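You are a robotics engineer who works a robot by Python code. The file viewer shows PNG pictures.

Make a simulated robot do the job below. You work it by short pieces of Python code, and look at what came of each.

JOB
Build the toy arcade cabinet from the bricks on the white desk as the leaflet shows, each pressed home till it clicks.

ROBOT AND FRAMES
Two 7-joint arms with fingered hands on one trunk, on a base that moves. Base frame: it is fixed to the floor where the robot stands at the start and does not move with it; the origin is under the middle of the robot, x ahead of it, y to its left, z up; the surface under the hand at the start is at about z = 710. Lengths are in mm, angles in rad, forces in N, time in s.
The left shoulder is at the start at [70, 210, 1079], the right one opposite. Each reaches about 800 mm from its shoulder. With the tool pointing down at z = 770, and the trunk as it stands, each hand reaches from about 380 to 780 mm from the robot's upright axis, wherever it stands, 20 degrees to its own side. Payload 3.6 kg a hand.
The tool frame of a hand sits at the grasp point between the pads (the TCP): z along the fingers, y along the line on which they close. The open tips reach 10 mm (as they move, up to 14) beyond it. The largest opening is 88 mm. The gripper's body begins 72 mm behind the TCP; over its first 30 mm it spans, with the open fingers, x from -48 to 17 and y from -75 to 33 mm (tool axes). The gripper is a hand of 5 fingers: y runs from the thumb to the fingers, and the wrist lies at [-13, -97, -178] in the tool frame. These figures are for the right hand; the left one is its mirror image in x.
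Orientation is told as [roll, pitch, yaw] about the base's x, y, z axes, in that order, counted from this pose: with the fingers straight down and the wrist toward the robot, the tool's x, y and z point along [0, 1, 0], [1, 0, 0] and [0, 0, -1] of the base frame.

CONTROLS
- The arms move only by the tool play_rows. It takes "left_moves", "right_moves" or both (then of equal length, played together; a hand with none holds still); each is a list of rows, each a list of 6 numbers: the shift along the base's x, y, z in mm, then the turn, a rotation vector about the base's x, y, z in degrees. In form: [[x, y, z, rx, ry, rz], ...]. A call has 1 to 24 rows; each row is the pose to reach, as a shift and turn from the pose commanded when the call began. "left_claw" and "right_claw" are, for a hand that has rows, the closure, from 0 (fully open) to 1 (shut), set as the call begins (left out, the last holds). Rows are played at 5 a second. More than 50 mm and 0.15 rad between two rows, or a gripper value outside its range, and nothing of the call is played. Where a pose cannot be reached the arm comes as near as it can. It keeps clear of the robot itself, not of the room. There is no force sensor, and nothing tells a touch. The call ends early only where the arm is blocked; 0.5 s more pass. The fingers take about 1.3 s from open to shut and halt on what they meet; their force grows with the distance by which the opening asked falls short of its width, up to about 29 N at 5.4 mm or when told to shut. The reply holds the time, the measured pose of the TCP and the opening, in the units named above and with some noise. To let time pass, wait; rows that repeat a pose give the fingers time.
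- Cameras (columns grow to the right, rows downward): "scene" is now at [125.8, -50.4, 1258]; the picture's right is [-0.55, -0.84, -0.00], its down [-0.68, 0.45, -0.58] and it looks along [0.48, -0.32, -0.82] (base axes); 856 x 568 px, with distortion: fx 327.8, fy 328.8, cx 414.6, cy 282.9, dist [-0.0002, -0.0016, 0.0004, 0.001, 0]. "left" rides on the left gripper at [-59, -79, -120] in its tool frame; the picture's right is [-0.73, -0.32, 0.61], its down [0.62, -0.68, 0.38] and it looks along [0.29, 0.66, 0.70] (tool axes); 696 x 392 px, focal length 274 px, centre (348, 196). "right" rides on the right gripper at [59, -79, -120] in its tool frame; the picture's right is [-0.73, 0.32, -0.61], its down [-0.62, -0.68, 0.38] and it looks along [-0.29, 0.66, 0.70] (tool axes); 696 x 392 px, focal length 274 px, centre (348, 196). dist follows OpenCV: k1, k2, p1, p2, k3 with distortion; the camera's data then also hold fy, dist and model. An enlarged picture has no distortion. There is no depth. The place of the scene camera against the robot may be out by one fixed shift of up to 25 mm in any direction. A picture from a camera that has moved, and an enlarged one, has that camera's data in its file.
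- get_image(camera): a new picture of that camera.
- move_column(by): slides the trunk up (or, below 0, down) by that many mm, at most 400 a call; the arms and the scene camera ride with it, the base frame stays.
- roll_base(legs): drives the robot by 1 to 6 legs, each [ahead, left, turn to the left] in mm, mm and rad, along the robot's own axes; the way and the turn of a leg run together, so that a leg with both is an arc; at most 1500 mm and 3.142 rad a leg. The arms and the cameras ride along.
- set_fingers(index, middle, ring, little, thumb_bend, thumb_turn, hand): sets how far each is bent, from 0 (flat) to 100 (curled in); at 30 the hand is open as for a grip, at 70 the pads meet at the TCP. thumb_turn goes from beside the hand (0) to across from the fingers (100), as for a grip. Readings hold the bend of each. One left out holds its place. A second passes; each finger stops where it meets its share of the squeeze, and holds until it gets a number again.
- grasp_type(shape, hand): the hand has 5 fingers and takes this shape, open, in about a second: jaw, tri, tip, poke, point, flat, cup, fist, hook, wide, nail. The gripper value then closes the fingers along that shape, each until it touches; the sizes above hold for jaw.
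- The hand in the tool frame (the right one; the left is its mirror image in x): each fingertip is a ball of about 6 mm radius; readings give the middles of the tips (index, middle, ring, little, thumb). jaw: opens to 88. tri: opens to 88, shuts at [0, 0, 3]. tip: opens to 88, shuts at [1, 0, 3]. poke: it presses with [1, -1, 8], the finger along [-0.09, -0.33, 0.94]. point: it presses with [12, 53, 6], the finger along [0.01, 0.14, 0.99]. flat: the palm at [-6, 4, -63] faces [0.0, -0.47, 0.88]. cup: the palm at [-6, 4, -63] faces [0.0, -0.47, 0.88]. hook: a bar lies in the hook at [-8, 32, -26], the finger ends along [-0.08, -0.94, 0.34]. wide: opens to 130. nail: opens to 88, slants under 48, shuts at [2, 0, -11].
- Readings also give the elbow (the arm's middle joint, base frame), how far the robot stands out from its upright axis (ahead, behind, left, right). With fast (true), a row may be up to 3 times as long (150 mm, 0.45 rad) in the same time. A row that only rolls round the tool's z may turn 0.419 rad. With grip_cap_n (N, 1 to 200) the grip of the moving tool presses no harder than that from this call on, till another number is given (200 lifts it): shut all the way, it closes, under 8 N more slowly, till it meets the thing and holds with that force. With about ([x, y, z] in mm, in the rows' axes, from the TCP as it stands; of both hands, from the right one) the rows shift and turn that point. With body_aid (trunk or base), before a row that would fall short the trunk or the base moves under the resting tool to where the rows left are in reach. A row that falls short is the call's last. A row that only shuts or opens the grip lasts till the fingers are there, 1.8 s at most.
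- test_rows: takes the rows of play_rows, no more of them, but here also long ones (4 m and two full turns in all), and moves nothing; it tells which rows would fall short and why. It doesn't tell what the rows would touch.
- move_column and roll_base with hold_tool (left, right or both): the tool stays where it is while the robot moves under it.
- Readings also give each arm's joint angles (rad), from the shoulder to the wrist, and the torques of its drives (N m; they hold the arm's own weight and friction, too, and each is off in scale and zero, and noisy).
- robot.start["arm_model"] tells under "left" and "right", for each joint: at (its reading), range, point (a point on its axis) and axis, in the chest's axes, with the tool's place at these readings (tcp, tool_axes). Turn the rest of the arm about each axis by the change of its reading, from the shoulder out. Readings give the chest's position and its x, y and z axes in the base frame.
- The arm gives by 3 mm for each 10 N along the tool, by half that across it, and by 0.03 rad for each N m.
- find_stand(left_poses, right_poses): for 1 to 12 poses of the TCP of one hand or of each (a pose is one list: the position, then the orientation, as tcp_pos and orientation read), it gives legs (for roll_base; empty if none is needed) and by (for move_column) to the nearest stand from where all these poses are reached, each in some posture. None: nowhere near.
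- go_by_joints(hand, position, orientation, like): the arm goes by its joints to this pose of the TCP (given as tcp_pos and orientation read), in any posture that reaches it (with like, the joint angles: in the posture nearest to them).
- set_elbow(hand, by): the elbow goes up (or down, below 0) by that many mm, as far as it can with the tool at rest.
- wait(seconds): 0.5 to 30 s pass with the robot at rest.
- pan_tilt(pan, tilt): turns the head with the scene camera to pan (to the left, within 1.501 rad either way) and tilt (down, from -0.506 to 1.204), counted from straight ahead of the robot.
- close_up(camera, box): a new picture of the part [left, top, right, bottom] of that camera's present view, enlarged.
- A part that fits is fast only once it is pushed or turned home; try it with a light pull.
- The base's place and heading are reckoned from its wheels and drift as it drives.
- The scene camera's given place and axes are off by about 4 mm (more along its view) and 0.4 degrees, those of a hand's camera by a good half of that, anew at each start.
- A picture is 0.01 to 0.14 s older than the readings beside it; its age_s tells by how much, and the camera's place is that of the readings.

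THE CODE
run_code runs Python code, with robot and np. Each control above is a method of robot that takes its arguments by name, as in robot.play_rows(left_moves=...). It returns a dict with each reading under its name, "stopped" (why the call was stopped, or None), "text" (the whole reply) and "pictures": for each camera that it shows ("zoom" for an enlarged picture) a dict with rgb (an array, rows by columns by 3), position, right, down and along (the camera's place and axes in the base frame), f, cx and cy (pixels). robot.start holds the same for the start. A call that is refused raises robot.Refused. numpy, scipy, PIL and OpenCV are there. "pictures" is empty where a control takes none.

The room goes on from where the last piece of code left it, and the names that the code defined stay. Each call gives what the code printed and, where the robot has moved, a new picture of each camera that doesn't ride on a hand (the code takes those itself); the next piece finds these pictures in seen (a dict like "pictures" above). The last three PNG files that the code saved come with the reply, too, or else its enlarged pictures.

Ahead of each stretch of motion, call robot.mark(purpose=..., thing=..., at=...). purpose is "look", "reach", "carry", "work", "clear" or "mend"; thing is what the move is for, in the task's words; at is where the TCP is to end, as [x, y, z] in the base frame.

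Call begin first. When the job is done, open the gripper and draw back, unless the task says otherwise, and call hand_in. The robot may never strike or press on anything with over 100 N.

Request:
begin()

```text
The code runs in /workdir/runs/start0.
t: 0.0
left_tcp_pos: [562.7, -82.5, 1118.3]
left_orientation: [0.002, 0.003, -0.001]
left_width: 87.5
left_shape: jaw
left_bend: [30.0, 30.0, 30.0, 30.0, 30.0, 97.0]
left_fingertips: [[-5.3, 48.8, 1.0], [8.2, 50.0, 2.9], [23.2, 50.5, -0.4], [36.2, 47.8, -16.4], [-0.6, -50.2, 0.5]]
left_joint angles: [2.178, 0.014, -1.728, 1.183, 1.593, -1.41, 1.171]
left_joint torques: [19.33, 2.16, 5.27, -2.76, -0.37, 0.22, 0.17]
left_elbow: [325.9, 189.6, 1250.4]
right_tcp_pos: [343.8, -394.3, 990.1]
right_orientation: [0.003, 0.003, -0.001]
right_width: 87.3
right_shape: jaw
right_bend: [30.0, 30.0, 30.0, 30.0, 30.0, 97.0]
right_fingertips: [[5.1, 48.5, 1.5], [-9.3, 50.4, 3.0], [-22.6, 50.3, 0.0], [-35.5, 48.0, -15.4], [0.3, -49.9, 0.7]]
right_joint angles: [-1.114, 1.225, 1.587, 2.381, 1.496, -1.412, 0.469]
right_joint torques: [2.07, 3.45, 4.38, -0.04, -0.21, 0.63, 0.04]
right_elbow: [0.4, -509.4, 1045.0]
trunk travel left (down, up): [-615.0, 325.0]
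robot x, y, heading: [3.0, -1.2, -0.004]
stands out: [627.0, 267.0, 267.0, 573.0]
chest position: [1.8, -1.4, 1079.1]
chest axes: [[1.0, 0.0, -0.002], [0.0, 1.0, 0.0018], [0.002, -0.0018, 1.0]]
head pan, tilt: [-0.579, 0.953]
at 0 s; pictures: scene
```

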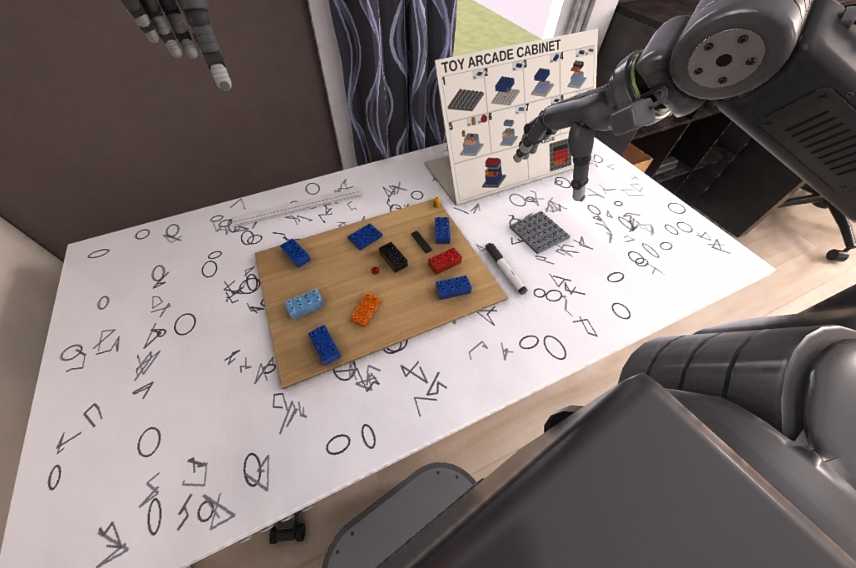

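```python
from PIL import Image
import json
def save(p,name):
    Image.fromarray(np.asarray(p['rgb']).astype('uint8')).save(name)
print(robot.start.keys())
print({k:v for k,v in robot.start['pictures']['scene'].items() if k!='rgb'})
print(robot.start['arm_model'])
r=robot.close_up(camera='scene',box=[425,20,615,210]); save(r['pictures']['zoom'],'a.png'); print(r['text'])
r=robot.close_up(camera='scene',box=[245,180,525,390]); save(r['pictures']['zoom'],'b.png')
r=robot.get_image(camera='right'); save(r['pictures']['right'],'c.png');print(r['text'])
```

```text
dict_keys(['stopped', 'text', 't', 'left_tcp_pos', 'left_orientation', 'left_width', 'left_shape', 'left_bend', 'left_fingertips', 'left_joint angles', 'left_joint torques', 'left_elbow', 'right_tcp_pos', 'right_orientation', 'right_width', 'right_shape', 'right_bend', 'right_fingertips', 'right_joint angles', 'right_joint torques', 'right_elbow', 'trunk travel left (down, up)', 'robot x, y, heading', 'stands out', 'chest position', 'chest axes', 'head pan, tilt', 'pictures', 'arm_model'])
{'position': array([ 125.8,  -50.4, 1258. ]), 'right': array([-5.479e-01, -8.366e-01, -4.000e-04]), 'down': array([-0.6829,  0.4476, -0.5773]), 'along': array([ 0.4831, -0.316 , -0.8165]), 'f': 327.8, 'cx': 414.6, 'cy': 282.9, 'fy': 328.8, 'dist': array([-0.0002, -0.0016,  0.0004,  0.001 ,  0.    ]), 'model': 'radial', 'age_s': 0.032}
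{'left': {'at': [2.1773, 0.01414, -1.7277, 1.18333, 1.59366, -1.4104, 1.17112], 'range': [[-1.15192, 2.96706], [-0.40143, 2.56563], [-2.56563, 2.56563], [0.03491, 2.51327], [-2.86234, 2.86234], [-1.41372, 1.41372], [-3.00197, 3.00197]], 'point': [[67.9, 144.3, 0.0], [67.9, 212.2, -0.1], [143.4, 213.6, 52.5], [322.5, 188.1, 171.8], [381.1, 114.7, 198.4], [460.9, -65.3, 219.4], [494.1, -65.3, 175.6]], 'axis': [[0.0, -1.0, 0.0018], [-0.5717, 0.0015, 0.8205], [-0.8204, -0.0151, -0.5716], [0.5628, 0.1548, -0.8119], [-0.4033, 0.9089, -0.1063], [-0.7342, -0.3907, -0.5553], [-0.6036, 0.0011, 0.7973]], 'slides': [False, False, False, False, False, False, False], 'tcp': [558.2, -78.2, 41.9], 'tool_axes': [[-0.0007, 1.0, -0.0019], [1.0, 0.0007, 0.0023], [0.0023, -0.0019, -1.0]]}, 'right': {'at': [-1.11282, 1.22452, 1.58581, 2.3808, 1.49627, -1.41267, 0.46949], 'range': [[-1.15192, 2.96706], [-0.40143, 2.56563], [-2.56563, 2.56563], [0.03491, 2.51327], [-2.86234, 2.86234], [-1.41372, 1.41372], [-3.00197, 3.00197]], 'point': [[67.9, -140.4, 0.5], [67.9, -208.3, 0.7], [39.9, -294.9, -13.1], [-1.1, -506.8, -32.5], [84.7, -491.1, 11.4], [242.5, -402.4, 91.7], [275.7, -402.5, 47.9]], 'axis': [[0.0, -1.0, 0.0018], [-0.4439, 0.0016, 0.8961], [-0.3042, -0.9409, -0.149], [-0.4565, 0.0067, 0.8897], [0.7968, 0.448, 0.4055], [0.3608, -0.891, 0.2754], [0.604, -0.0017, -0.797]], 'slides': [False, False, False, False, False, False, False], 'tcp': [339.9, -390.2, -85.9], 'tool_axes': [[-0.0002, 1.0, -0.0024], [1.0, 0.0002, 0.0028], [0.0028, -0.0024, -1.0]]}}
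2.99 times; it has an f, cx and cy of its own
taken
at 0 s; pictures: a.png, b.png, c.png
```

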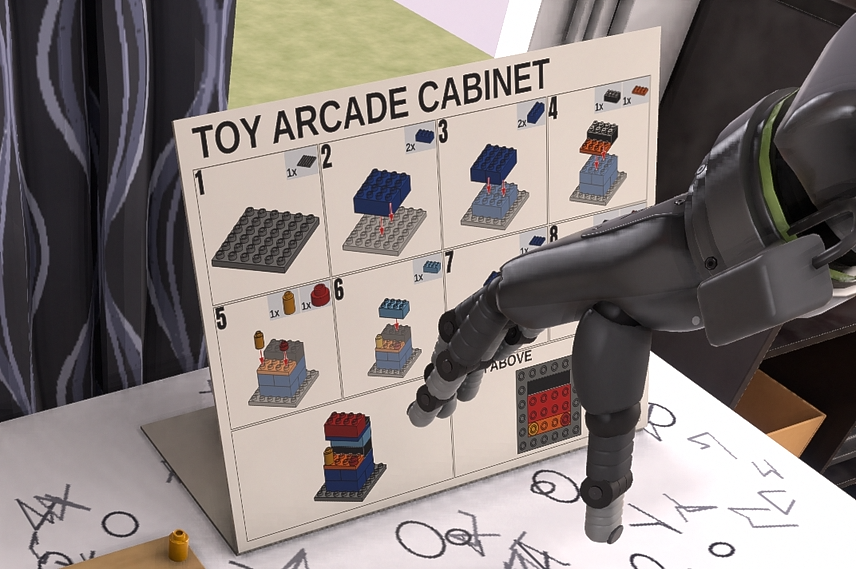

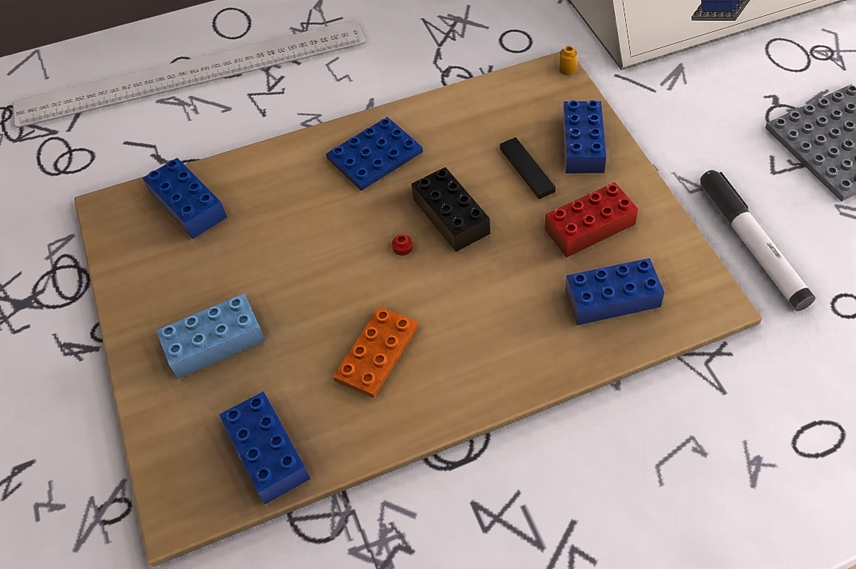

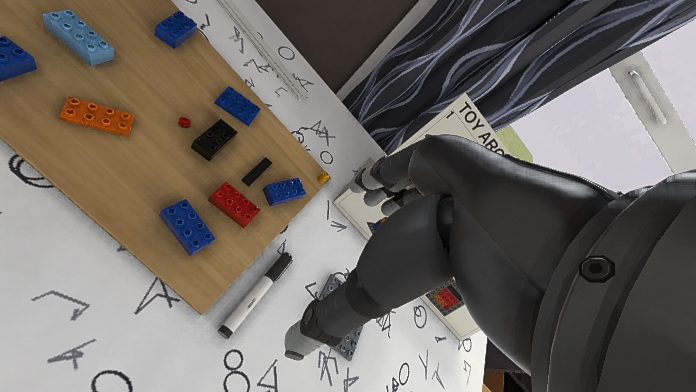

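```python
r=robot.get_image(camera='left'); save(r['pictures']['left'],'c.png');print({k:v for k,v in r['pictures']['left'].items() if k!='rgb'})
r=robot.close_up(camera='scene',box=[440,50,535,120]); save(r['pictures']['zoom'],'a.png'); print(r['text'])
r=robot.close_up(camera='scene',box=[505,35,605,105]); save(r['pictures']['zoom'],'b.png')
```

```text
{'position': array([ 483. , -140.9, 1238.3]), 'right': array([-0.3241, -0.7247, -0.6082]), 'down': array([-0.6817,  0.6246, -0.3809]), 'along': array([ 0.6559,  0.2911, -0.6964]), 'f': 274.3, 'cx': 348.0, 'cy': 196.0, 'age_s': 0.028}
8.11 times; it has an f, cx and cy of its own
at 0 s; pictures: c.png, a.png, b.png
```

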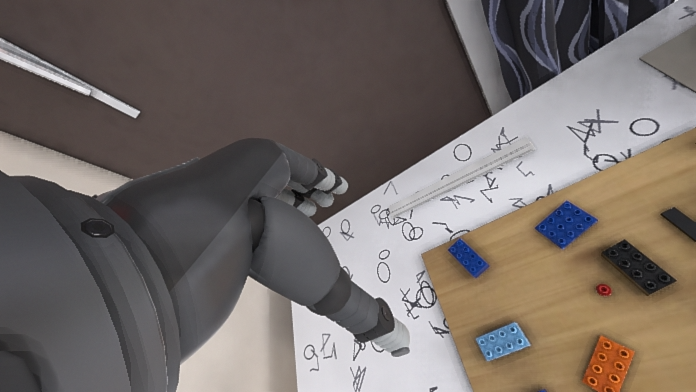

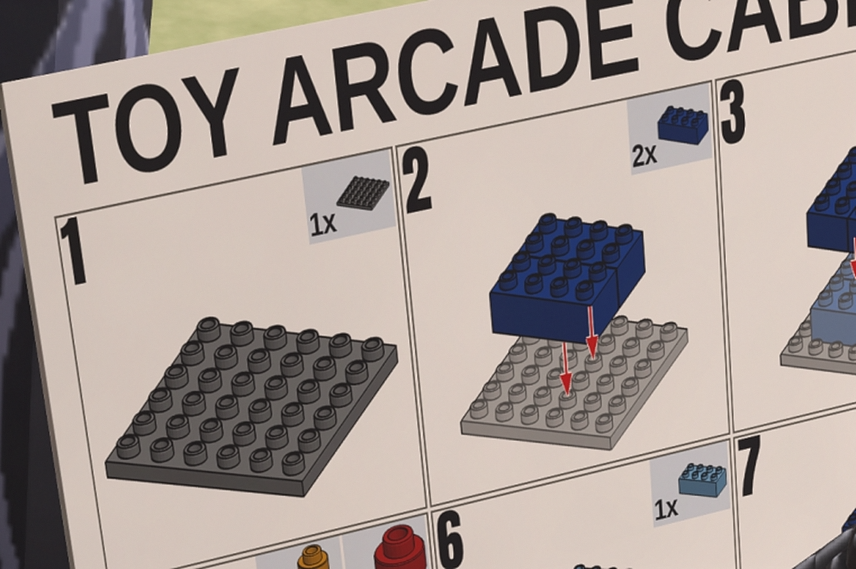

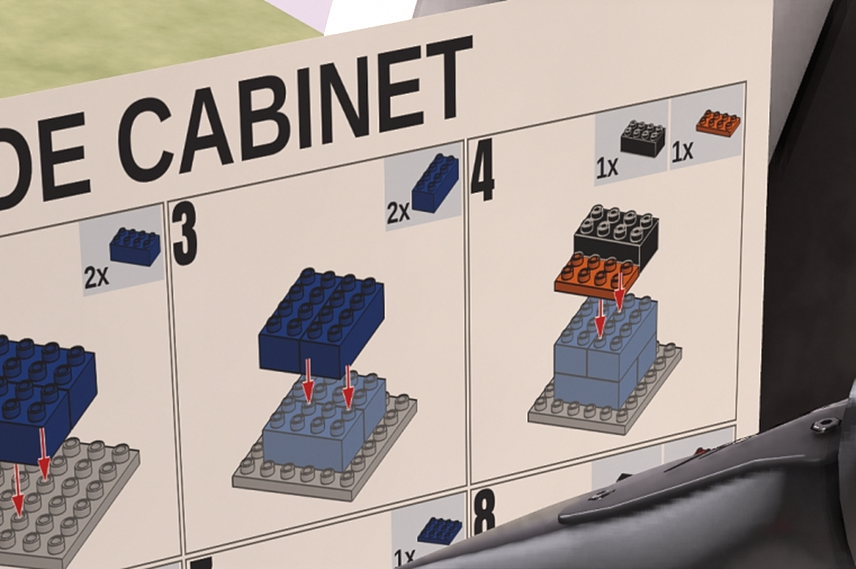

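```python
r=robot.close_up(camera='scene',box=[445,105,535,165]); save(r['pictures']['zoom'],'a.png'); print(r['text'])
r=robot.close_up(camera='scene',box=[455,145,535,198]); save(r['pictures']['zoom'],'b.png')
r=robot.close_up(camera='scene',box=[520,125,600,178]); save(r['pictures']['zoom'],'c.png')
```

```text
9.48 times; it has an f, cx and cy of its own
at 0 s; pictures: a.png, b.png, c.png
```

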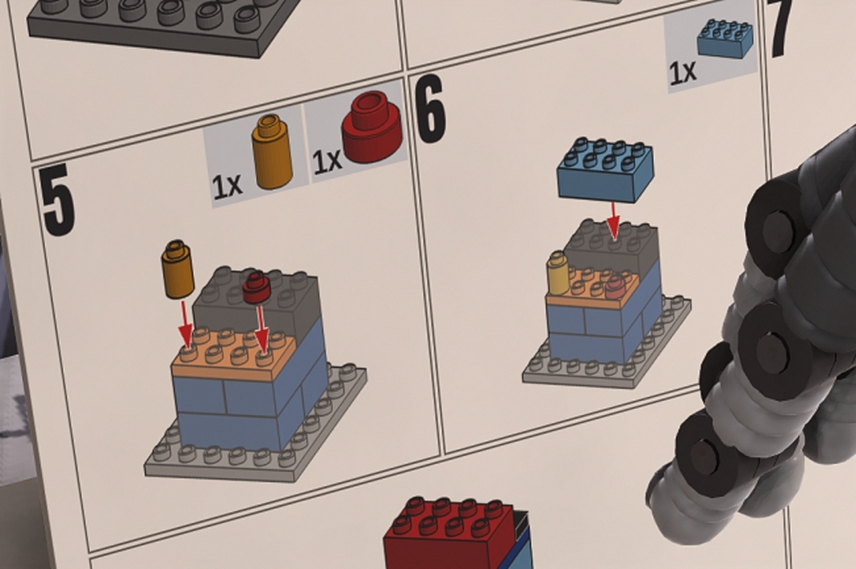

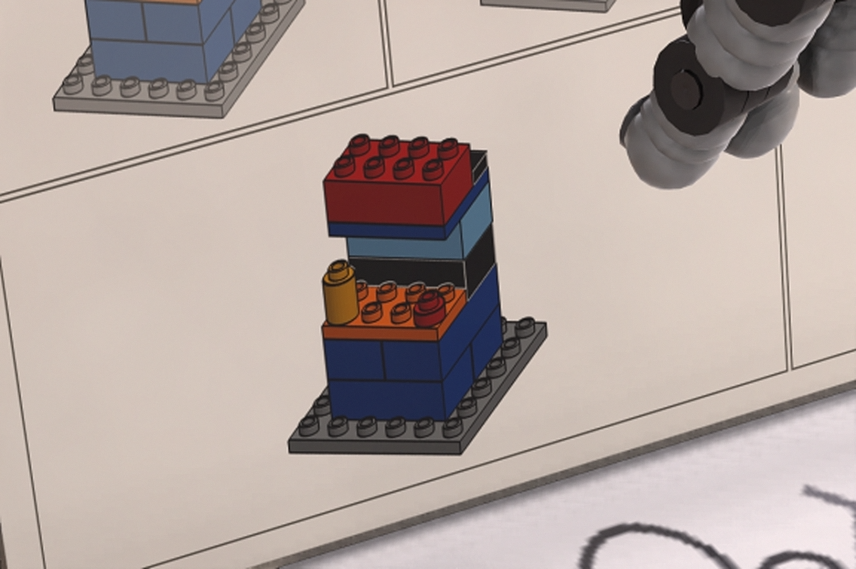

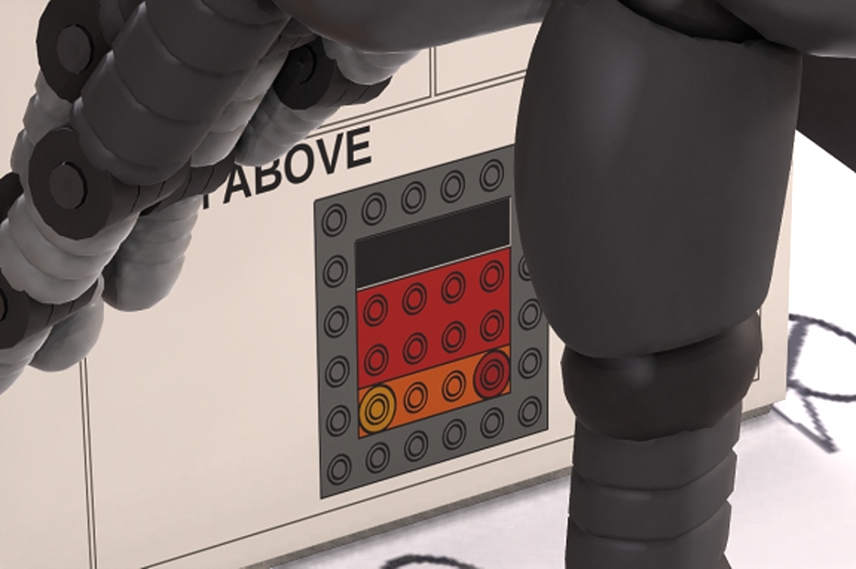

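```python
import cv2, pickle
from scipy.spatial.transform import Rotation as Rot
from scipy.optimize import least_squares
np.set_printoptions(precision=2,suppress=True,linewidth=160)
def ray(p,u,v):
    x=(u-p['cx'])/p['f']; y=(v-p['cy'])/p.get('fy',p['f'])
    if p.get('dist') is not None and np.any(np.asarray(p.get('dist'))!=0):
        K=np.array([[p['f'],0,p['cx']],[0,p['fy'],p['cy']],[0,0,1]])
        x,y=cv2.undistortPoints(np.array([[[u,v]]],float),K,np.asarray(p['dist'],float))[0,0]
    d=np.asarray(p['along'])+x*np.asarray(p['right'])+y*np.asarray(p['down'])
    return d/np.linalg.norm(d)
def hit(p,u,v,z):
    d=ray(p,u,v); o=np.asarray(p['position']); return o+d*(z-o[2])/d[2]
def proj(p,X):
    X=np.atleast_2d(X)-np.asarray(p['position'])
    z=X@np.asarray(p['along'])
    return np.stack([p['cx']+p['f']*(X@np.asarray(p['right']))/z,p['cy']+p.get('fy',p['f'])*(X@np.asarray(p['down']))/z],1)
def meta(p): return {k:v for k,v in p.items() if k!='rgb'}
def zoom(cam,box,name=None):
    r=robot.close_up(camera=cam,box=[float(b) for b in box]); p=r['pictures']['zoom']
    p['rd']={k:v for k,v in r.items() if k not in('pictures','text')}
    if name: save(p,name)
    return p
S0=robot.start['pictures']['scene']
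zp=zoom('scene',[495,200,585,260],'a.png'); print(meta(zp))
z1=zoom('scene',[340,195,480,310],'b.png')
z2=zoom('scene',[270,230,400,375],'c.png')
for n,(u,v) in dict(plate=(540,232),b1=(295,252),b2=(324,343),b3=(453,286),b4=(442,229),lb=(305,302),orange=(366,309),black=(393,255),red=(445,259),bp=(365,236),tile=(421,241),yel=(436,202),rr=(375,270),pen1=(490,246),pen2=(523,291),bd1=(255,252),bd2=(282,387),bd3=(507,298),bd4=(438,197),leaf=(457,204),leaf2=(590,165),t1=(68,243),t2=(775,270),t3=(210,560)).items(): print(n,hit(S0,u,v,720))
```

```text
{'position': array([ 125.8,  -50.4, 1258. ]), 'right': array([-0.55, -0.84, -0.  ]), 'down': array([-0.68,  0.45, -0.58]), 'along': array([ 0.48, -0.32, -0.82]), 'f': 3114.7, 'cx': -762.1, 'cy': 785.1, 'age_s': 0.032, 'rd': {'stopped': None, '9.50 times; it has an f, cx and cy of its own': ''}}
plate [ 406.46 -571.91  720.  ]
b1 [653.57 -87.47 720.  ]
b2 [423.3 -52.  720. ]
b3 [ 395.79 -318.59  720.  ]
b4 [ 535.16 -392.68  720.  ]
lb [522.58 -56.73 720.  ]
orange [ 444.1  -147.97  720.  ]
black [ 530.4  -259.89  720.  ]
red [ 460.54 -346.36  720.  ]
bp [ 612.11 -235.98  720.  ]
tile [ 530.93 -332.36  720.  ]
yel [ 616.71 -433.86  720.  ]
rr [ 516.27 -207.95  720.  ]
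pen1 [ 436.22 -450.09  720.  ]
pen2 [ 310.55 -426.88  720.  ]
bd1 [701.02 -15.19 720.  ]
bd2 [388.96  38.25 720.  ]
bd3 [ 315.62 -389.3   720.  ]
bd4 [ 628.88 -448.54  720.  ]
leaf [ 582.98 -472.19  720.  ]
leaf2 [ 509.79 -865.4   720.  ]
t1 [955.26 324.05 720.  ]
t2 [  63.64 -899.38  720.  ]
t3 [228.88 191.65 720.  ]
at 0 s; pictures: a.png, b.png, c.png
```

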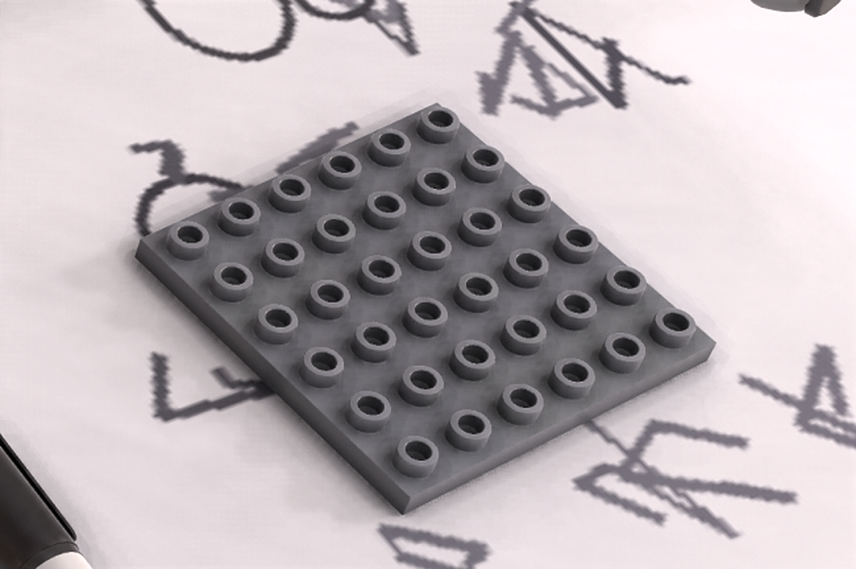

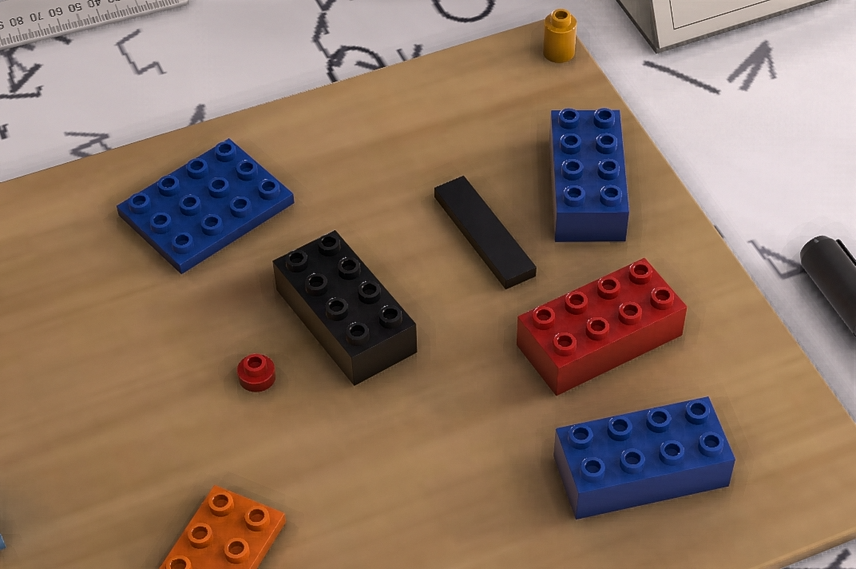

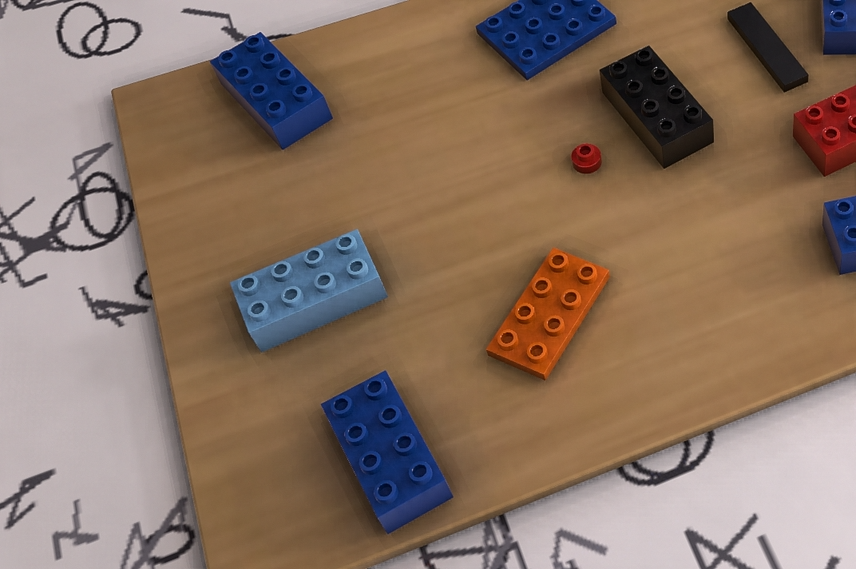

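```python
for z in (715,720,725):
    P=[hit(zp,u,v,z) for u,v in [(188,235),(439,119),(675,321),(416,452)]]
    print(z,np.array(P),[np.linalg.norm(P[i]-P[i-1])/5 for i in range(4)])
zr=zoom('right',[140,75,340,265],'a.png'); print(meta(zr))
zl=zoom('left',[520,190,696,392],'b.png'); print(meta(zl))
zr2=zoom('right',[0,0,200,150],'c.png')
```

```text
715 [[ 457.51 -544.46  715.  ]
 [ 453.12 -625.63  715.  ]
 [ 372.57 -621.66  715.  ]
 [ 376.76 -539.73  715.  ]] [np.float64(16.178851021333667), np.float64(16.25757979059494), np.float64(16.12970589280597), np.float64(16.4069640676151)]
720 [[ 454.46 -539.91  720.  ]
 [ 450.11 -620.33  720.  ]
 [ 370.3  -616.4   720.  ]
 [ 374.45 -535.23  720.  ]] [np.float64(16.02987449259211), np.float64(16.10787831922665), np.float64(15.98118189747628), np.float64(16.2558870504179)]
725 [[ 451.4  -535.36  725.  ]
 [ 447.09 -615.03  725.  ]
 [ 368.03 -611.14  725.  ]
 [ 372.13 -530.72  725.  ]] [np.float64(15.880897963850554), np.float64(15.958176847858358), np.float64(15.83265790214655), np.float64(16.10481003322072)]
{'position': array([ 264.2, -335.9, 1109.4]), 'right': array([ 0.32, -0.73,  0.61]), 'down': array([-0.68, -0.62, -0.38]), 'along': array([ 0.66, -0.29, -0.7 ]), 'f': 566.0, 'cx': 570.8, 'cy': 249.6, 'age_s': 0.022, 'rd': {'stopped': None, '2.06 times; it has an f, cx and cy of its own': ''}}
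{'position': array([ 483. , -140.9, 1238.3]), 'right': array([-0.32, -0.72, -0.61]), 'down': array([-0.68,  0.62, -0.38]), 'along': array([ 0.66,  0.29, -0.7 ]), 'f': 532.4, 'cx': 20.7, 'cy': 11.6, 'age_s': 0.028, 'rd': {'stopped': None, '1.94 times; it has an f, cx and cy of its own': ''}}
at 0 s; pictures: a.png, b.png, c.png
```

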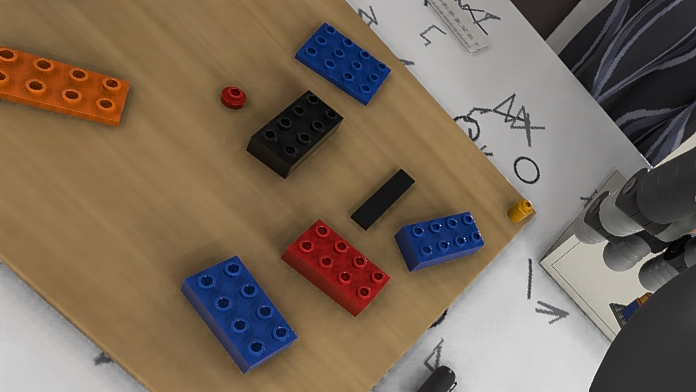

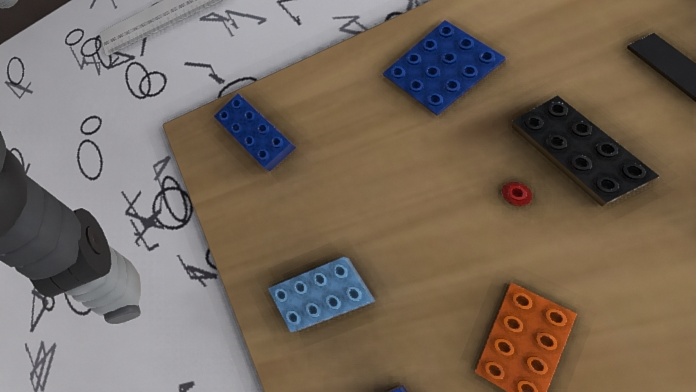

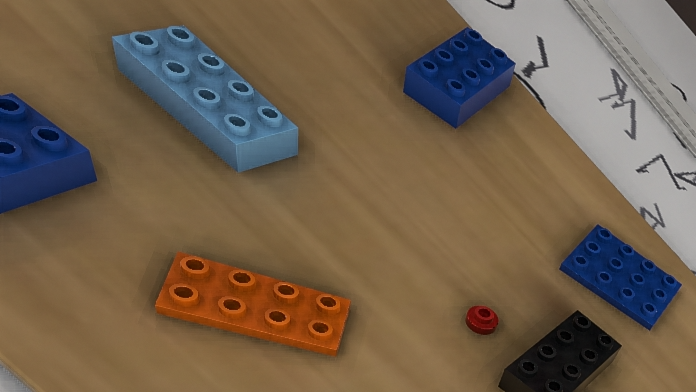

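```python
lib=r'''
from scipy.ndimage import map_coordinates, gaussian_filter
PITCH=16.0
DIM=dict(gap=0.2,hs=4.0,rs=4.8,ri=3.0)
def mk(nx,ny,h,studs=True,rnd=False): return dict(nx=nx,ny=ny,h=h,studs=studs,rnd=rnd)
def studs_xy(m):
    return np.array([[(i-(m['nx']-1)/2)*PITCH,(j-(m['ny']-1)/2)*PITCH] for i in range(m['nx']) for j in range(m['ny'])])
def model_pts(m,cam,D=None,parts='tbvio'):
    # frame: origin at centre of the top face, z up. cam: camera position in model frame
    D={**DIM,**m.get('D',{}),**(D or {})}; h=D.get('h',m['h'])
    a=m['nx']*PITCH/2-D['gap']; b=m['ny']*PITCH/2-D['gap']
    P=[];T=[];K=[]
    def seg(p,q,k,n=None):
        p=np.array(p,float);q=np.array(q,float)
        for s in (np.arange(n)+.5)/n: P.append(p+(q-p)*(0.03+0.94*s));T.append((q-p)/np.linalg.norm(q-p));K.append(k)
    def circ(c,r,z,k,n,sel=None):
        for t in np.arange(n)*2*np.pi/n:
            nn=np.array([np.cos(t),np.sin(t)])
            if sel is not None and not sel(nn): continue
            P.append([c[0]+r*nn[0],c[1]+r*nn[1],z]);T.append([-nn[1],nn[0],0]);K.append(k)
    if not m['rnd']:
        C=[(a,b),(-a,b),(-a,-b),(a,-b)]; N=[(0,1),(-1,0),(0,-1),(1,0)]
        vis=[cam[1]>b+1,cam[0]<-a-1,cam[1]<-b-1,cam[0]>a+1]
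        for i in range(4):
            p=C[i];q=C[(i+1)%4]; n=8*(m['nx'] if i%2==0 else m['ny'])
            if 't' in parts: seg((*p,0),(*q,0),'t',n)
            if vis[i] and 'b' in parts: seg((*p,-h),(*q,-h),'b',n)
            if (vis[i] or vis[i-1]) and 'v' in parts: seg((*p,0),(*p,-h),'v',int(m['h']/2))
    else:
        c2=cam[:2]/np.linalg.norm(cam[:2])
        if 't' in parts: circ((0,0),a,0,'t',32)
        if 'b' in parts: circ((0,0),a,-h,'b',32,lambda nn: nn@c2>0.1)
        if 'v' in parts:
            for s in(1,-1):
                p=s*a*np.array([-c2[1],c2[0]]); seg((*p,0),(*p,-h),'v',int(m['h']/1.2))
    if m['studs']:
        for c in studs_xy(m):
            if 'i' in parts: circ(c,D['ri'],D['hs'],'i',12 if not m['rnd'] else 24)
            if 'o' in parts: circ(c,D['rs'],D['hs'],'o',12 if not m['rnd'] else 24)
    P=np.array(P);T=np.array(T);K=np.array(K)
    ok=np.ones(len(P),bool)
    if m['studs']:
        d=cam-P
        for c in studs_xy(m):
            for zz in np.linspace(0.0,D['hs'],5):
                s=(zz-P[:,2])/d[:,2]; Q=P[:,:2]+d[:,:2]*s[:,None]
                ok&=~((K=='t')&(np.linalg.norm(Q-c,axis=1)<D['rs']+0.7))
    return P,T,K,ok
def prep(p,sig=1.0):
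    key='_g%.1f'%sig
    if key not in p:
        im=np.sqrt(np.asarray(p['rgb'],float)+4)*16
        p[key]=np.stack([gaussian_filter(im[...,c],sig) for c in range(3)],-1)
    return p[key]
def find_edges(p,X,TX,rng,sig=1.0,thr=1.5):
    g=prep(p,sig); uv=proj(p,X); t=proj(p,X+0.05*TX)-uv; t/=np.linalg.norm(t,axis=1)[:,None]+1e-12
    n=np.stack([-t[:,1],t[:,0]],1); s=np.arange(-rng-1,rng+1.01,0.5)
    prof=0
    for w in(-1.5,0,1.5):
        Q=uv[:,None,:]+n[:,None,:]*s[None,:,None]+w*t[:,None,:]
        prof=prof+np.stack([map_coordinates(g[...,c],[Q[...,1]-PXO,Q[...,0]-PXO],order=1,mode='nearest') for c in range(3)],-1)/3
    gr=np.linalg.norm(prof[:,2:]-prof[:,:-2],axis=2); ss=s[1:-1]
    ismax=np.zeros_like(gr,bool); ismax[:,1:-1]=(gr[:,1:-1]>=gr[:,:-2])&(gr[:,1:-1]>=gr[:,2:])
    sc=np.where(ismax,np.sqrt(gr)*np.exp(-0.5*(ss/(rng*0.8))**2)[None],0); k=sc.argmax(1); i=np.arange(len(k)); k=np.clip(k,1,len(ss)-2)
    g0,g1,g2=gr[i,k-1],gr[i,k],gr[i,k+1]
    off=ss[k]+0.5*np.clip(0.5*(g0-g2)/(g0-2*g1+g2-1e-9),-1,1)
    H,W=g.shape[:2]
    ok=(g1>thr)&(sc.max(1)>0)&(uv[:,0]>3)&(uv[:,0]<W-3)&(uv[:,1]>3)&(uv[:,1]<H-3)
    return uv+n*off[:,None],n,ok,g1
PXO=0.0
def Rz(a): return Rot.from_euler('z',a).as_matrix()
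def pose4(x): return Rz(x[3]),np.array(x[:3],float)
def pose6(x): return Rot.from_rotvec([x[4],x[5],0]).as_matrix()@Rz(x[3]),np.array(x[:3],float)
def gather(p,m,R,t,rng_mm,parts='tbvio',D=None,sel=None):
    cam=R.T@(np.asarray(p['position'])-t)
    P,T,K,ok=model_pts(m,cam,D,parts); X=P@R.T+t
    sc=p['f']/((t-np.asarray(p['position']))@np.asarray(p['along']))
    e,n,ok2,g=find_edges(p,X,T@R.T,max(1.5,rng_mm*sc))
    ok=ok&ok2
    if sel is not None: ok&=sel(P,K,X,p)
    return dict(p=p,cam=cam,P=P,K=K,ok=ok,e=e,n=n,sc=sc,g=g)
def resid(G,R,t,P=None):
    P=G['P'] if P is None else P; ok=G['ok']
    return ((proj(G['p'],P[ok]@R.T+t)-G['e'][ok])*G['n'][ok]).sum(1)
def fit(ps,m,x0,free=(0,1,3),rngs=(2,1.2,.8,.5,.5),parts='tbvio',sel=None,verbose=True):
    if isinstance(ps,dict): ps=[ps]
    x=np.array(list(x0)+[0]*(6-len(x0)),float); free=list(free)
    for rg in rngs:
        R,t=pose6(x); Gs=[gather(p,m,R,t,rg,parts,None,sel) for p in ps]
        def f(y):
            xx=x.copy(); xx[free]=y; R,t=pose6(xx); return np.concatenate([resid(G,R,t) for G in Gs])
        s=least_squares(f,x[free],loss='cauchy',f_scale=max(0.5,rg*Gs[0]['sc']*0.25),x_scale=np.array([1,1,1,.03,.03,.03])[free]); x[free]=s.x
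    r=f(s.x)
    if verbose: print('fit',np.round(x[:3],2),'yaw',np.round(np.degrees(x[3:]),2),'n',len(r),'med px',round(float(np.median(abs(r))),2),'in',round(float(np.mean(abs(r)<1)),2),'px/mm',[round(G['sc'],1) for G in Gs])
    return x
def overlay(p,items,name,up=1,parts='tbvio'):
    im=np.asarray(p['rgb']).astype('uint8').copy()
    if up!=1: im=cv2.resize(im,None,fx=up,fy=up,interpolation=cv2.INTER_CUBIC)
    for m,x in items:
        R,t=pose6(list(x)+[0]*(6-len(x))) if not isinstance(x,tuple) else x
        P,T,K,ok=model_pts(m,R.T@(np.asarray(p['position'])-t),None,parts)
        for u,v in proj(p,P[ok]@R.T+t):
            if abs(u)<5000 and abs(v)<5000: cv2.circle(im,(int(round(((u-PXO+.5)*up-.5)*16)),int(round(((v-PXO+.5)*up-.5)*16))),14,(0,255,0),-1,cv2.LINE_AA,4)
    if name: Image.fromarray(im).save(name)
    return im
def init_from(p,m,uvs,xy,z):
    W=np.array([hit(p,u,v,z)[:2] for u,v in uvs]); M=np.array(xy,float)
    a=W-W.mean(0); b=M-M.mean(0); th=np.arctan2((b[:,0]*a[:,1]-b[:,1]*a[:,0]).sum(),(a*b).sum())
    c=W.mean(0)-Rz(th)[:2,:2]@M.mean(0); return c,th
'''
open('lib.py','w').write(lib); exec(lib)
M66=mk(6,6,6.4)
c,th=init_from(zp,M66,[(188,235),(439,119),(675,321),(416,452)],[(40,40),(40,-40),(-40,-40),(-40,40)],723)
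xp=fit(zp,M66,[*c,719,th],free=(0,1,2,3),parts='i')
xp6=fit(zp,M66,xp,free=(0,1,2,3,4,5),parts='i')
overlay(zp,[(M66,xp6)],'a.png',2)
```

```text
fit [ 411.28 -576.36  718.01] yaw [-3.15  0.    0.  ] n 432 med px 0.35 in 0.95 px/mm [np.float64(4.2)]
fit [ 412.13 -577.99  716.36] yaw [-3.28 -0.27  0.14] n 432 med px 0.34 in 1.0 px/mm [np.float64(4.2)]
at 0 s; pictures: a.png
```

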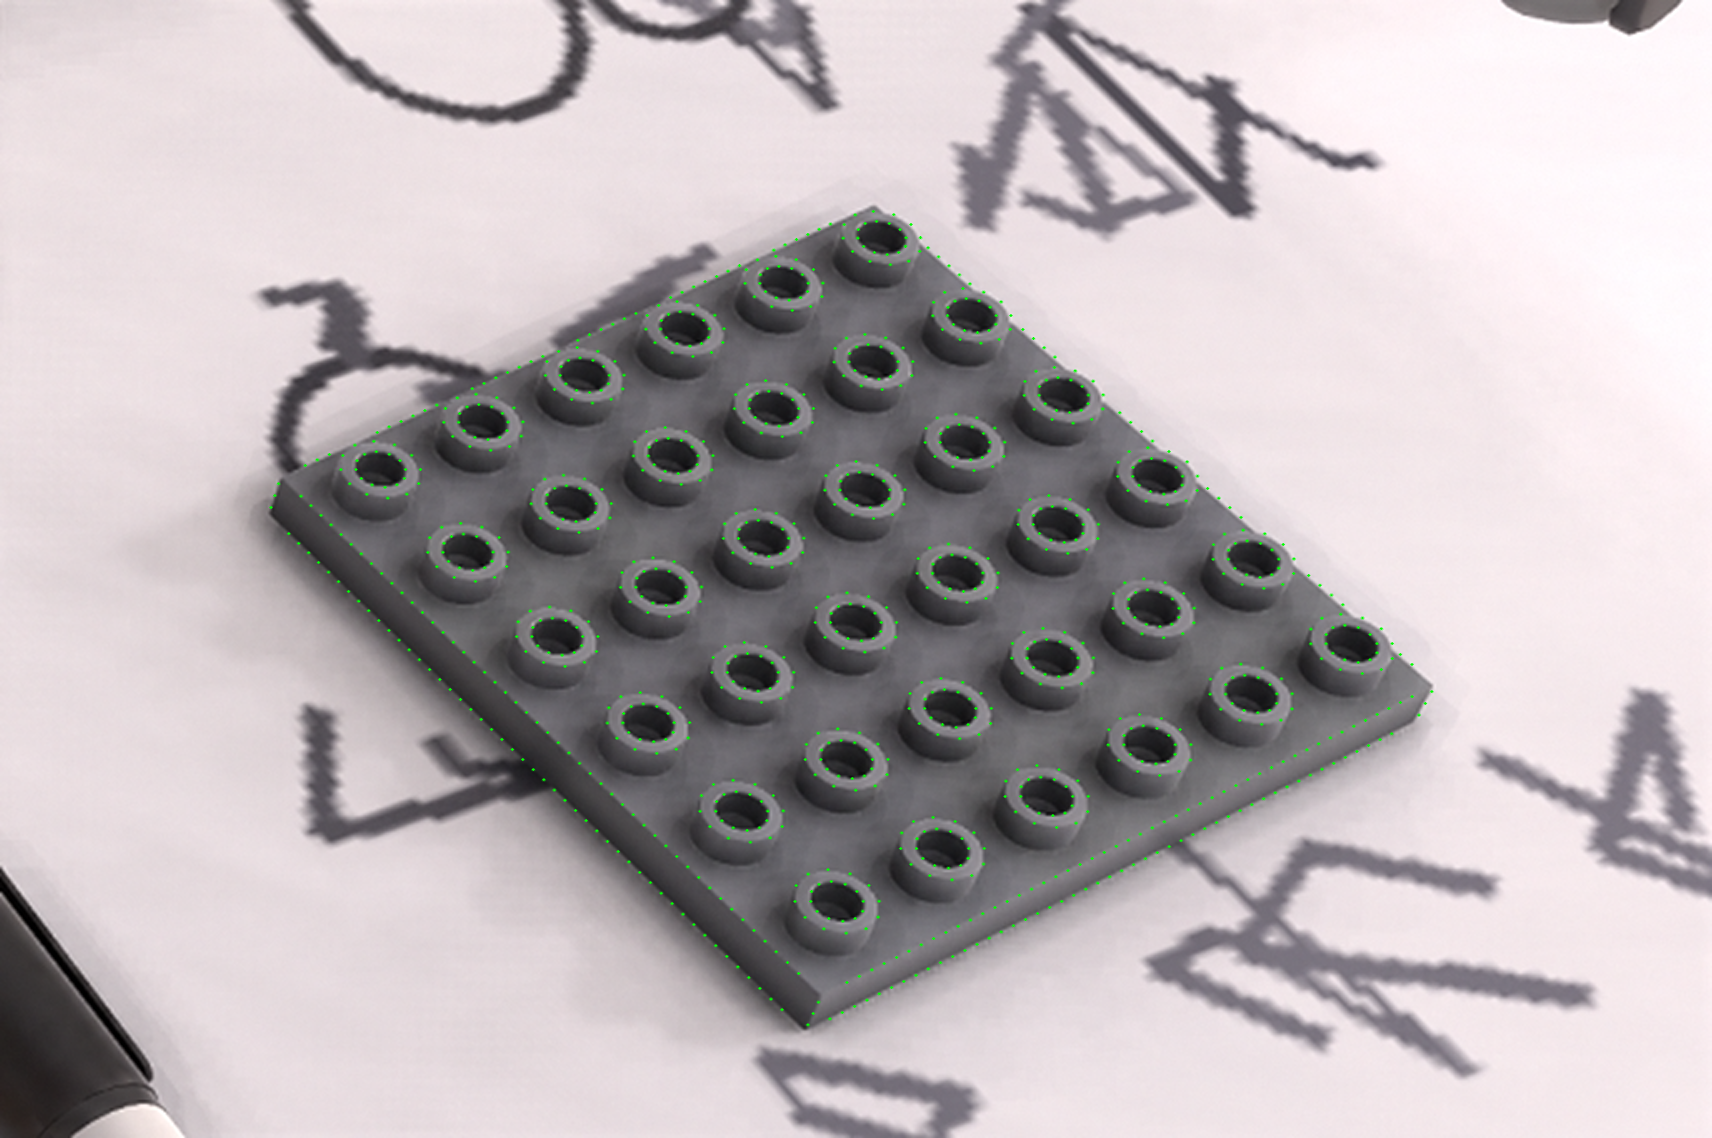

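```python
def fitdims(p,m,x0,keys,free=(0,1,2,3,4,5)):
    x=np.array(x0,float); D={**DIM,'h':m['h']}; free=list(free)
    for rg in (1,.7,.5,.4):
        R,t=pose6(x); G=gather(p,m,R,t,rg,'tbvio',D)
        def f(y):
            xx=x.copy(); xx[free]=y[:len(free)]; DD={**D,**dict(zip(keys,y[len(free):]))}
            R,t=pose6(xx); return resid(G,R,t,model_pts(m,G['cam'],DD)[0])
        s=least_squares(f,list(x[free])+[D[k] for k in keys],loss='cauchy',f_scale=.5); x[free]=s.x[:len(free)]; D.update(dict(zip(keys,s.x[len(free):])))
    print(x[:3],np.degrees(x[3:]),{k:round(float(v),2) for k,v in D.items()},np.median(abs(s.fun)))
    return x,D
fitdims(zp,M66,xp6,['gap','hs','rs','ri','h'])
B24=mk(4,2,19.2); P24=mk(4,2,6.4); P34=mk(4,3,6.4); T14=mk(4,1,6.4,False); RB=mk(1,1,19.2,True,True); RP=mk(1,1,6.4,True,True)
c4=[(-24,-8),(24,-8),(24,8),(-24,8)]
OBJ={}
zb=716
ini=dict(
 b3=(B24,z1,[(592,467),(711,442),(697,409),(580,434)],c4),
 red=(B24,z1,[(564,341),(662,295),(640,270),(543,315)],c4),
 b4=(B24,z1,[(610,194),(603,116),(568,116),(573,194)],c4),
 black=(B24,z1,[(391,314),(328,242),(296,258),(357,330)],c4),
 bp=(P34,z1,[(182,240),(268,186),(224,147),(138,201)],[(-24,-16),(24,-16),(24,16),(-24,16)]),
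 b1=(B24,z2,[(302,91),(254,41),(226,55),(275,107)],c4),
 lb=(B24,z2,[(258,308),(357,267),(346,242),(248,283)],c4),
 b2=(B24,z2,[(420,470),(375,386),(340,404),(385,490)],c4),
 orange=(P24,z2,[(536,351),(586,272),(557,260),(507,339)],c4))
def zoom_at(cam,pfull,X,mm=60,name=None,maxz=None):
    u,v=proj(pfull,X)[0]; sc=pfull['f']/((np.asarray(X)-pfull['position'])@pfull['along'])
    H,W=pfull['rgb'].shape[:2]; hh=min(max(mm*sc,H/12 if maxz is None else H/2/maxz),H/2); ww=hh*W/H
    u=np.clip(u,ww,W-ww); v=np.clip(v,hh,H-hh)
    return zoom(cam,[u-ww,v-hh,u+ww,v+hh],name)
ZS={}
for n,(m,p,uv,xy) in ini.items():
    c,th=init_from(p,m,uv,xy,zb+m['h']+4)
    x=fit(p,m,[*c,zb+m['h'],th],parts='i',rngs=(1.5,1,.7),verbose=False)
    ZS[n]=zoom_at('scene',S0,x[:3],40)
    print(n,end=' '); x=fit(ZS[n],m,x,free=(0,1,2,3),rngs=(1,.7,.5,.5)); OBJ[n]=[m,x]
    fitdims(ZS[n],m,x,['gap','hs','rs','ri','h'],(0,1,2,3))
```

```text
[ 411.74 -577.22  716.9 ] [-3.26 -0.21  0.11] {'gap': 0.33, 'hs': 4.19, 'rs': 4.63, 'ri': 2.89, 'h': 6.21} 0.1507678108687751
b3 fit [ 389.45 -313.32  736.56] yaw [-109.06    0.      0.  ] n 342 med px 0.35 in 0.98 px/mm [np.float64(3.1)]
[ 388.29 -312.24  738.47] [-109.    0.    0.] {'gap': 0.29, 'hs': 4.36, 'rs': 4.64, 'ri': 2.88, 'h': 18.69} 0.12291508707217799
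red fit [ 452.91 -339.59  735.94] yaw [-92.64   0.     0.  ] n 352 med px 0.35 in 0.91 px/mm [np.float64(2.9)]
[ 451.23 -338.19  738.18] [-92.71   0.     0.  ] {'gap': 0.27, 'hs': 4.42, 'rs': 4.64, 'ri': 2.85, 'h': 18.58} 0.15478979784237457
b4 fit [ 528.27 -387.41  734.43] yaw [-32.93   0.     0.  ] n 346 med px 0.33 in 0.93 px/mm [np.float64(2.7)]
[ 525.88 -385.46  737.22] [-32.94   0.     0.  ] {'gap': 0.34, 'hs': 4.34, 'rs': 4.68, 'ri': 2.78, 'h': 18.73} 0.2002416485800701
black fit [ 522.31 -255.29  734.54] yaw [0.99 0.   0.  ] n 354 med px 0.28 in 0.94 px/mm [np.float64(2.9)]
[ 520.96 -254.69  735.88] [0.96 0.   0.  ] {'gap': 0.23, 'hs': 4.39, 'rs': 4.67, 'ri': 2.83, 'h': 18.74} 0.15718014268702302
bp fit [ 612.88 -236.13  721.68] yaw [-81.06   0.     0.  ] n 436 med px 0.34 in 0.9 px/mm [np.float64(2.7)]
[ 610.27 -235.29  724.  ] [-81.08   0.     0.  ] {'gap': 0.21, 'hs': 4.42, 'rs': 4.6, 'ri': 2.8, 'h': 5.58} 0.12744015945537346
b1 fit [648.35 -86.55 732.54] yaw [10.14  0.    0.  ] n 349 med px 0.27 in 0.93 px/mm [np.float64(2.8)]
[647.43 -86.52 733.43] [10.14  0.    0.  ] {'gap': 0.23, 'hs': 4.04, 'rs': 4.58, 'ri': 2.82, 'h': 19.17} 0.1692261036834536
lb fit [513.52 -55.1  736.73] yaw [-94.17   0.     0.  ] n 323 med px 0.4 in 0.96 px/mm [np.float64(3.2)]
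[513.24 -55.09 736.87] [-94.2   0.    0. ] {'gap': 0.16, 'hs': 4.23, 'rs': 4.61, 'ri': 2.89, 'h': 18.62} 0.10037806082014746
b2 fit [416.67 -51.21 735.2 ] yaw [-0.49  0.    0.  ] n 312 med px 0.32 in 0.93 px/mm [np.float64(3.5)]
[416.06 -51.23 736.22] [-0.5  0.   0. ] {'gap': 0.24, 'hs': 4.03, 'rs': 4.6, 'ri': 2.9, 'h': 19.09} 0.18417716625129343
orange fit [ 443.64 -147.23  722.63] yaw [-58.31   0.     0.  ] n 332 med px 0.45 in 0.91 px/mm [np.float64(3.2)]
[ 442.25 -146.86  724.56] [-58.28   0.     0.  ] {'gap': 0.16, 'hs': 4.44, 'rs': 4.57, 'ri': 2.89, 'h': 5.32} 0.14698701931037406
at 0 s; pictures: 023_zoom.png, 024_zoom.png, 025_zoom.png
```

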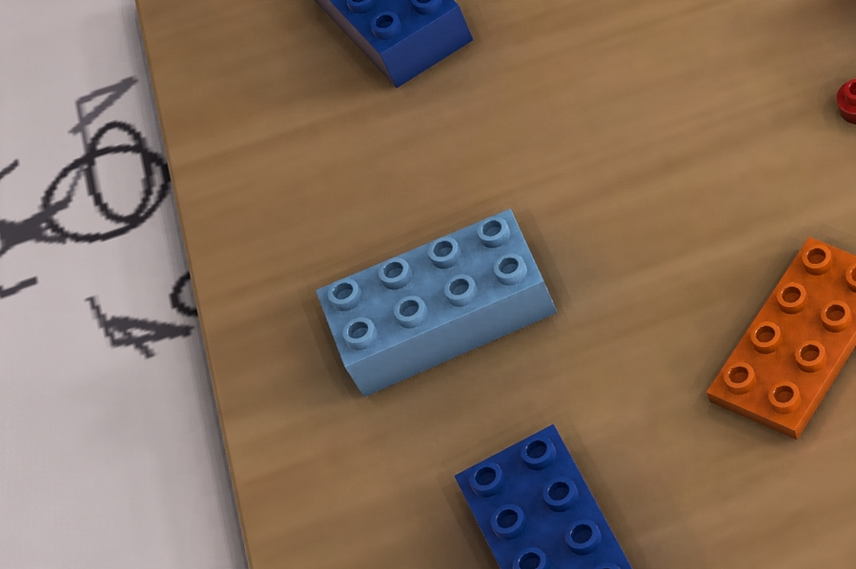

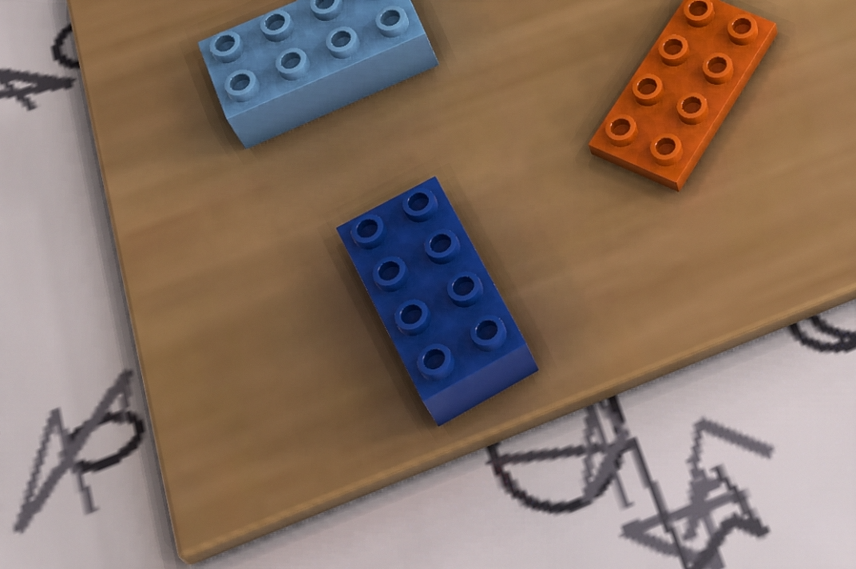

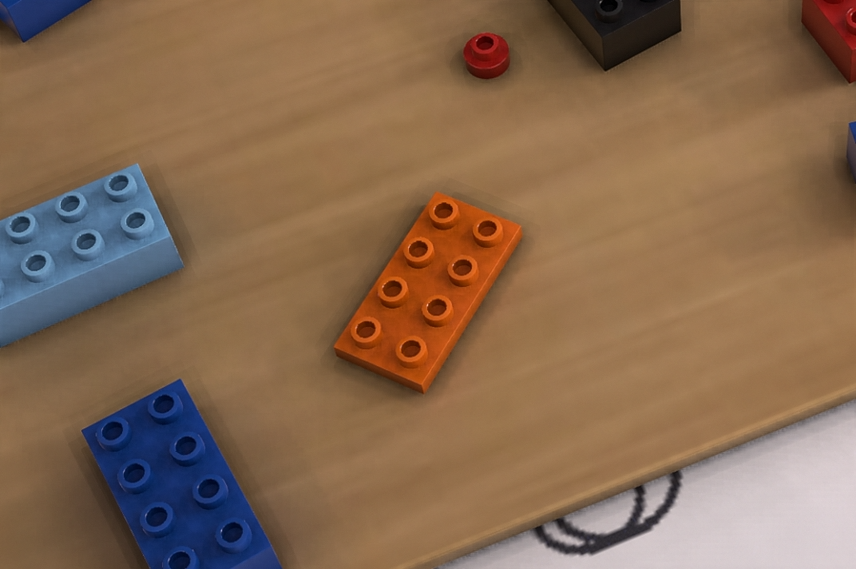

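```python
DIM.update(gap=0.22,hs=4.35,rs=4.63,ri=2.87)
for n,(m,x) in OBJ.items():
    print(n,end=' '); OBJ[n][1]=fit(ZS[n],m,x,free=(0,1,2,3),rngs=(.7,.5,.5))
R0=robot.get_image(camera='right')['pictures']['right']; L0=robot.get_image(camera='left')['pictures']['left']
a=overlay(zr,[tuple(v) for v in OBJ.values()],None,1,'i'); b=overlay(zl,[tuple(v) for v in OBJ.values()],None,1,'i')
Image.fromarray(np.vstack([a,b])).resize((1044,1176)).save('a.png')
zf=zoom('scene',[505,110,605,210],'b.png')
zf2=zoom('scene',[120,0,250,100],'c.png')
```

```text
b3 fit [ 389.1  -313.04  736.91] yaw [-109.    0.    0.] n 342 med px 0.18 in 0.99 px/mm [np.float64(3.1)]
red fit [ 452.43 -339.23  736.39] yaw [-92.7   0.    0. ] n 350 med px 0.21 in 0.98 px/mm [np.float64(2.9)]
b4 fit [ 528.29 -387.47  734.11] yaw [-32.94   0.     0.  ] n 346 med px 0.21 in 0.97 px/mm [np.float64(2.7)]
black fit [ 522.35 -255.4   734.15] yaw [1.01 0.   0.  ] n 355 med px 0.23 in 0.95 px/mm [np.float64(2.9)]
bp fit [ 611.08 -235.61  723.18] yaw [-81.07   0.     0.  ] n 441 med px 0.2 in 0.91 px/mm [np.float64(2.7)]
b1 fit [647.72 -86.56 732.87] yaw [10.13  0.    0.  ] n 347 med px 0.17 in 0.92 px/mm [np.float64(2.8)]
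lb fit [512.99 -55.09 737.16] yaw [-94.21   0.     0.  ] n 320 med px 0.19 in 0.92 px/mm [np.float64(3.2)]
b2 fit [416.31 -51.23 735.55] yaw [-0.5  0.   0. ] n 310 med px 0.24 in 0.99 px/mm [np.float64(3.5)]
orange fit [ 442.6  -146.96  724.12] yaw [-58.28   0.     0.  ] n 334 med px 0.22 in 0.94 px/mm [np.float64(3.2)]
at 0 s; pictures: a.png, b.png, c.png
```

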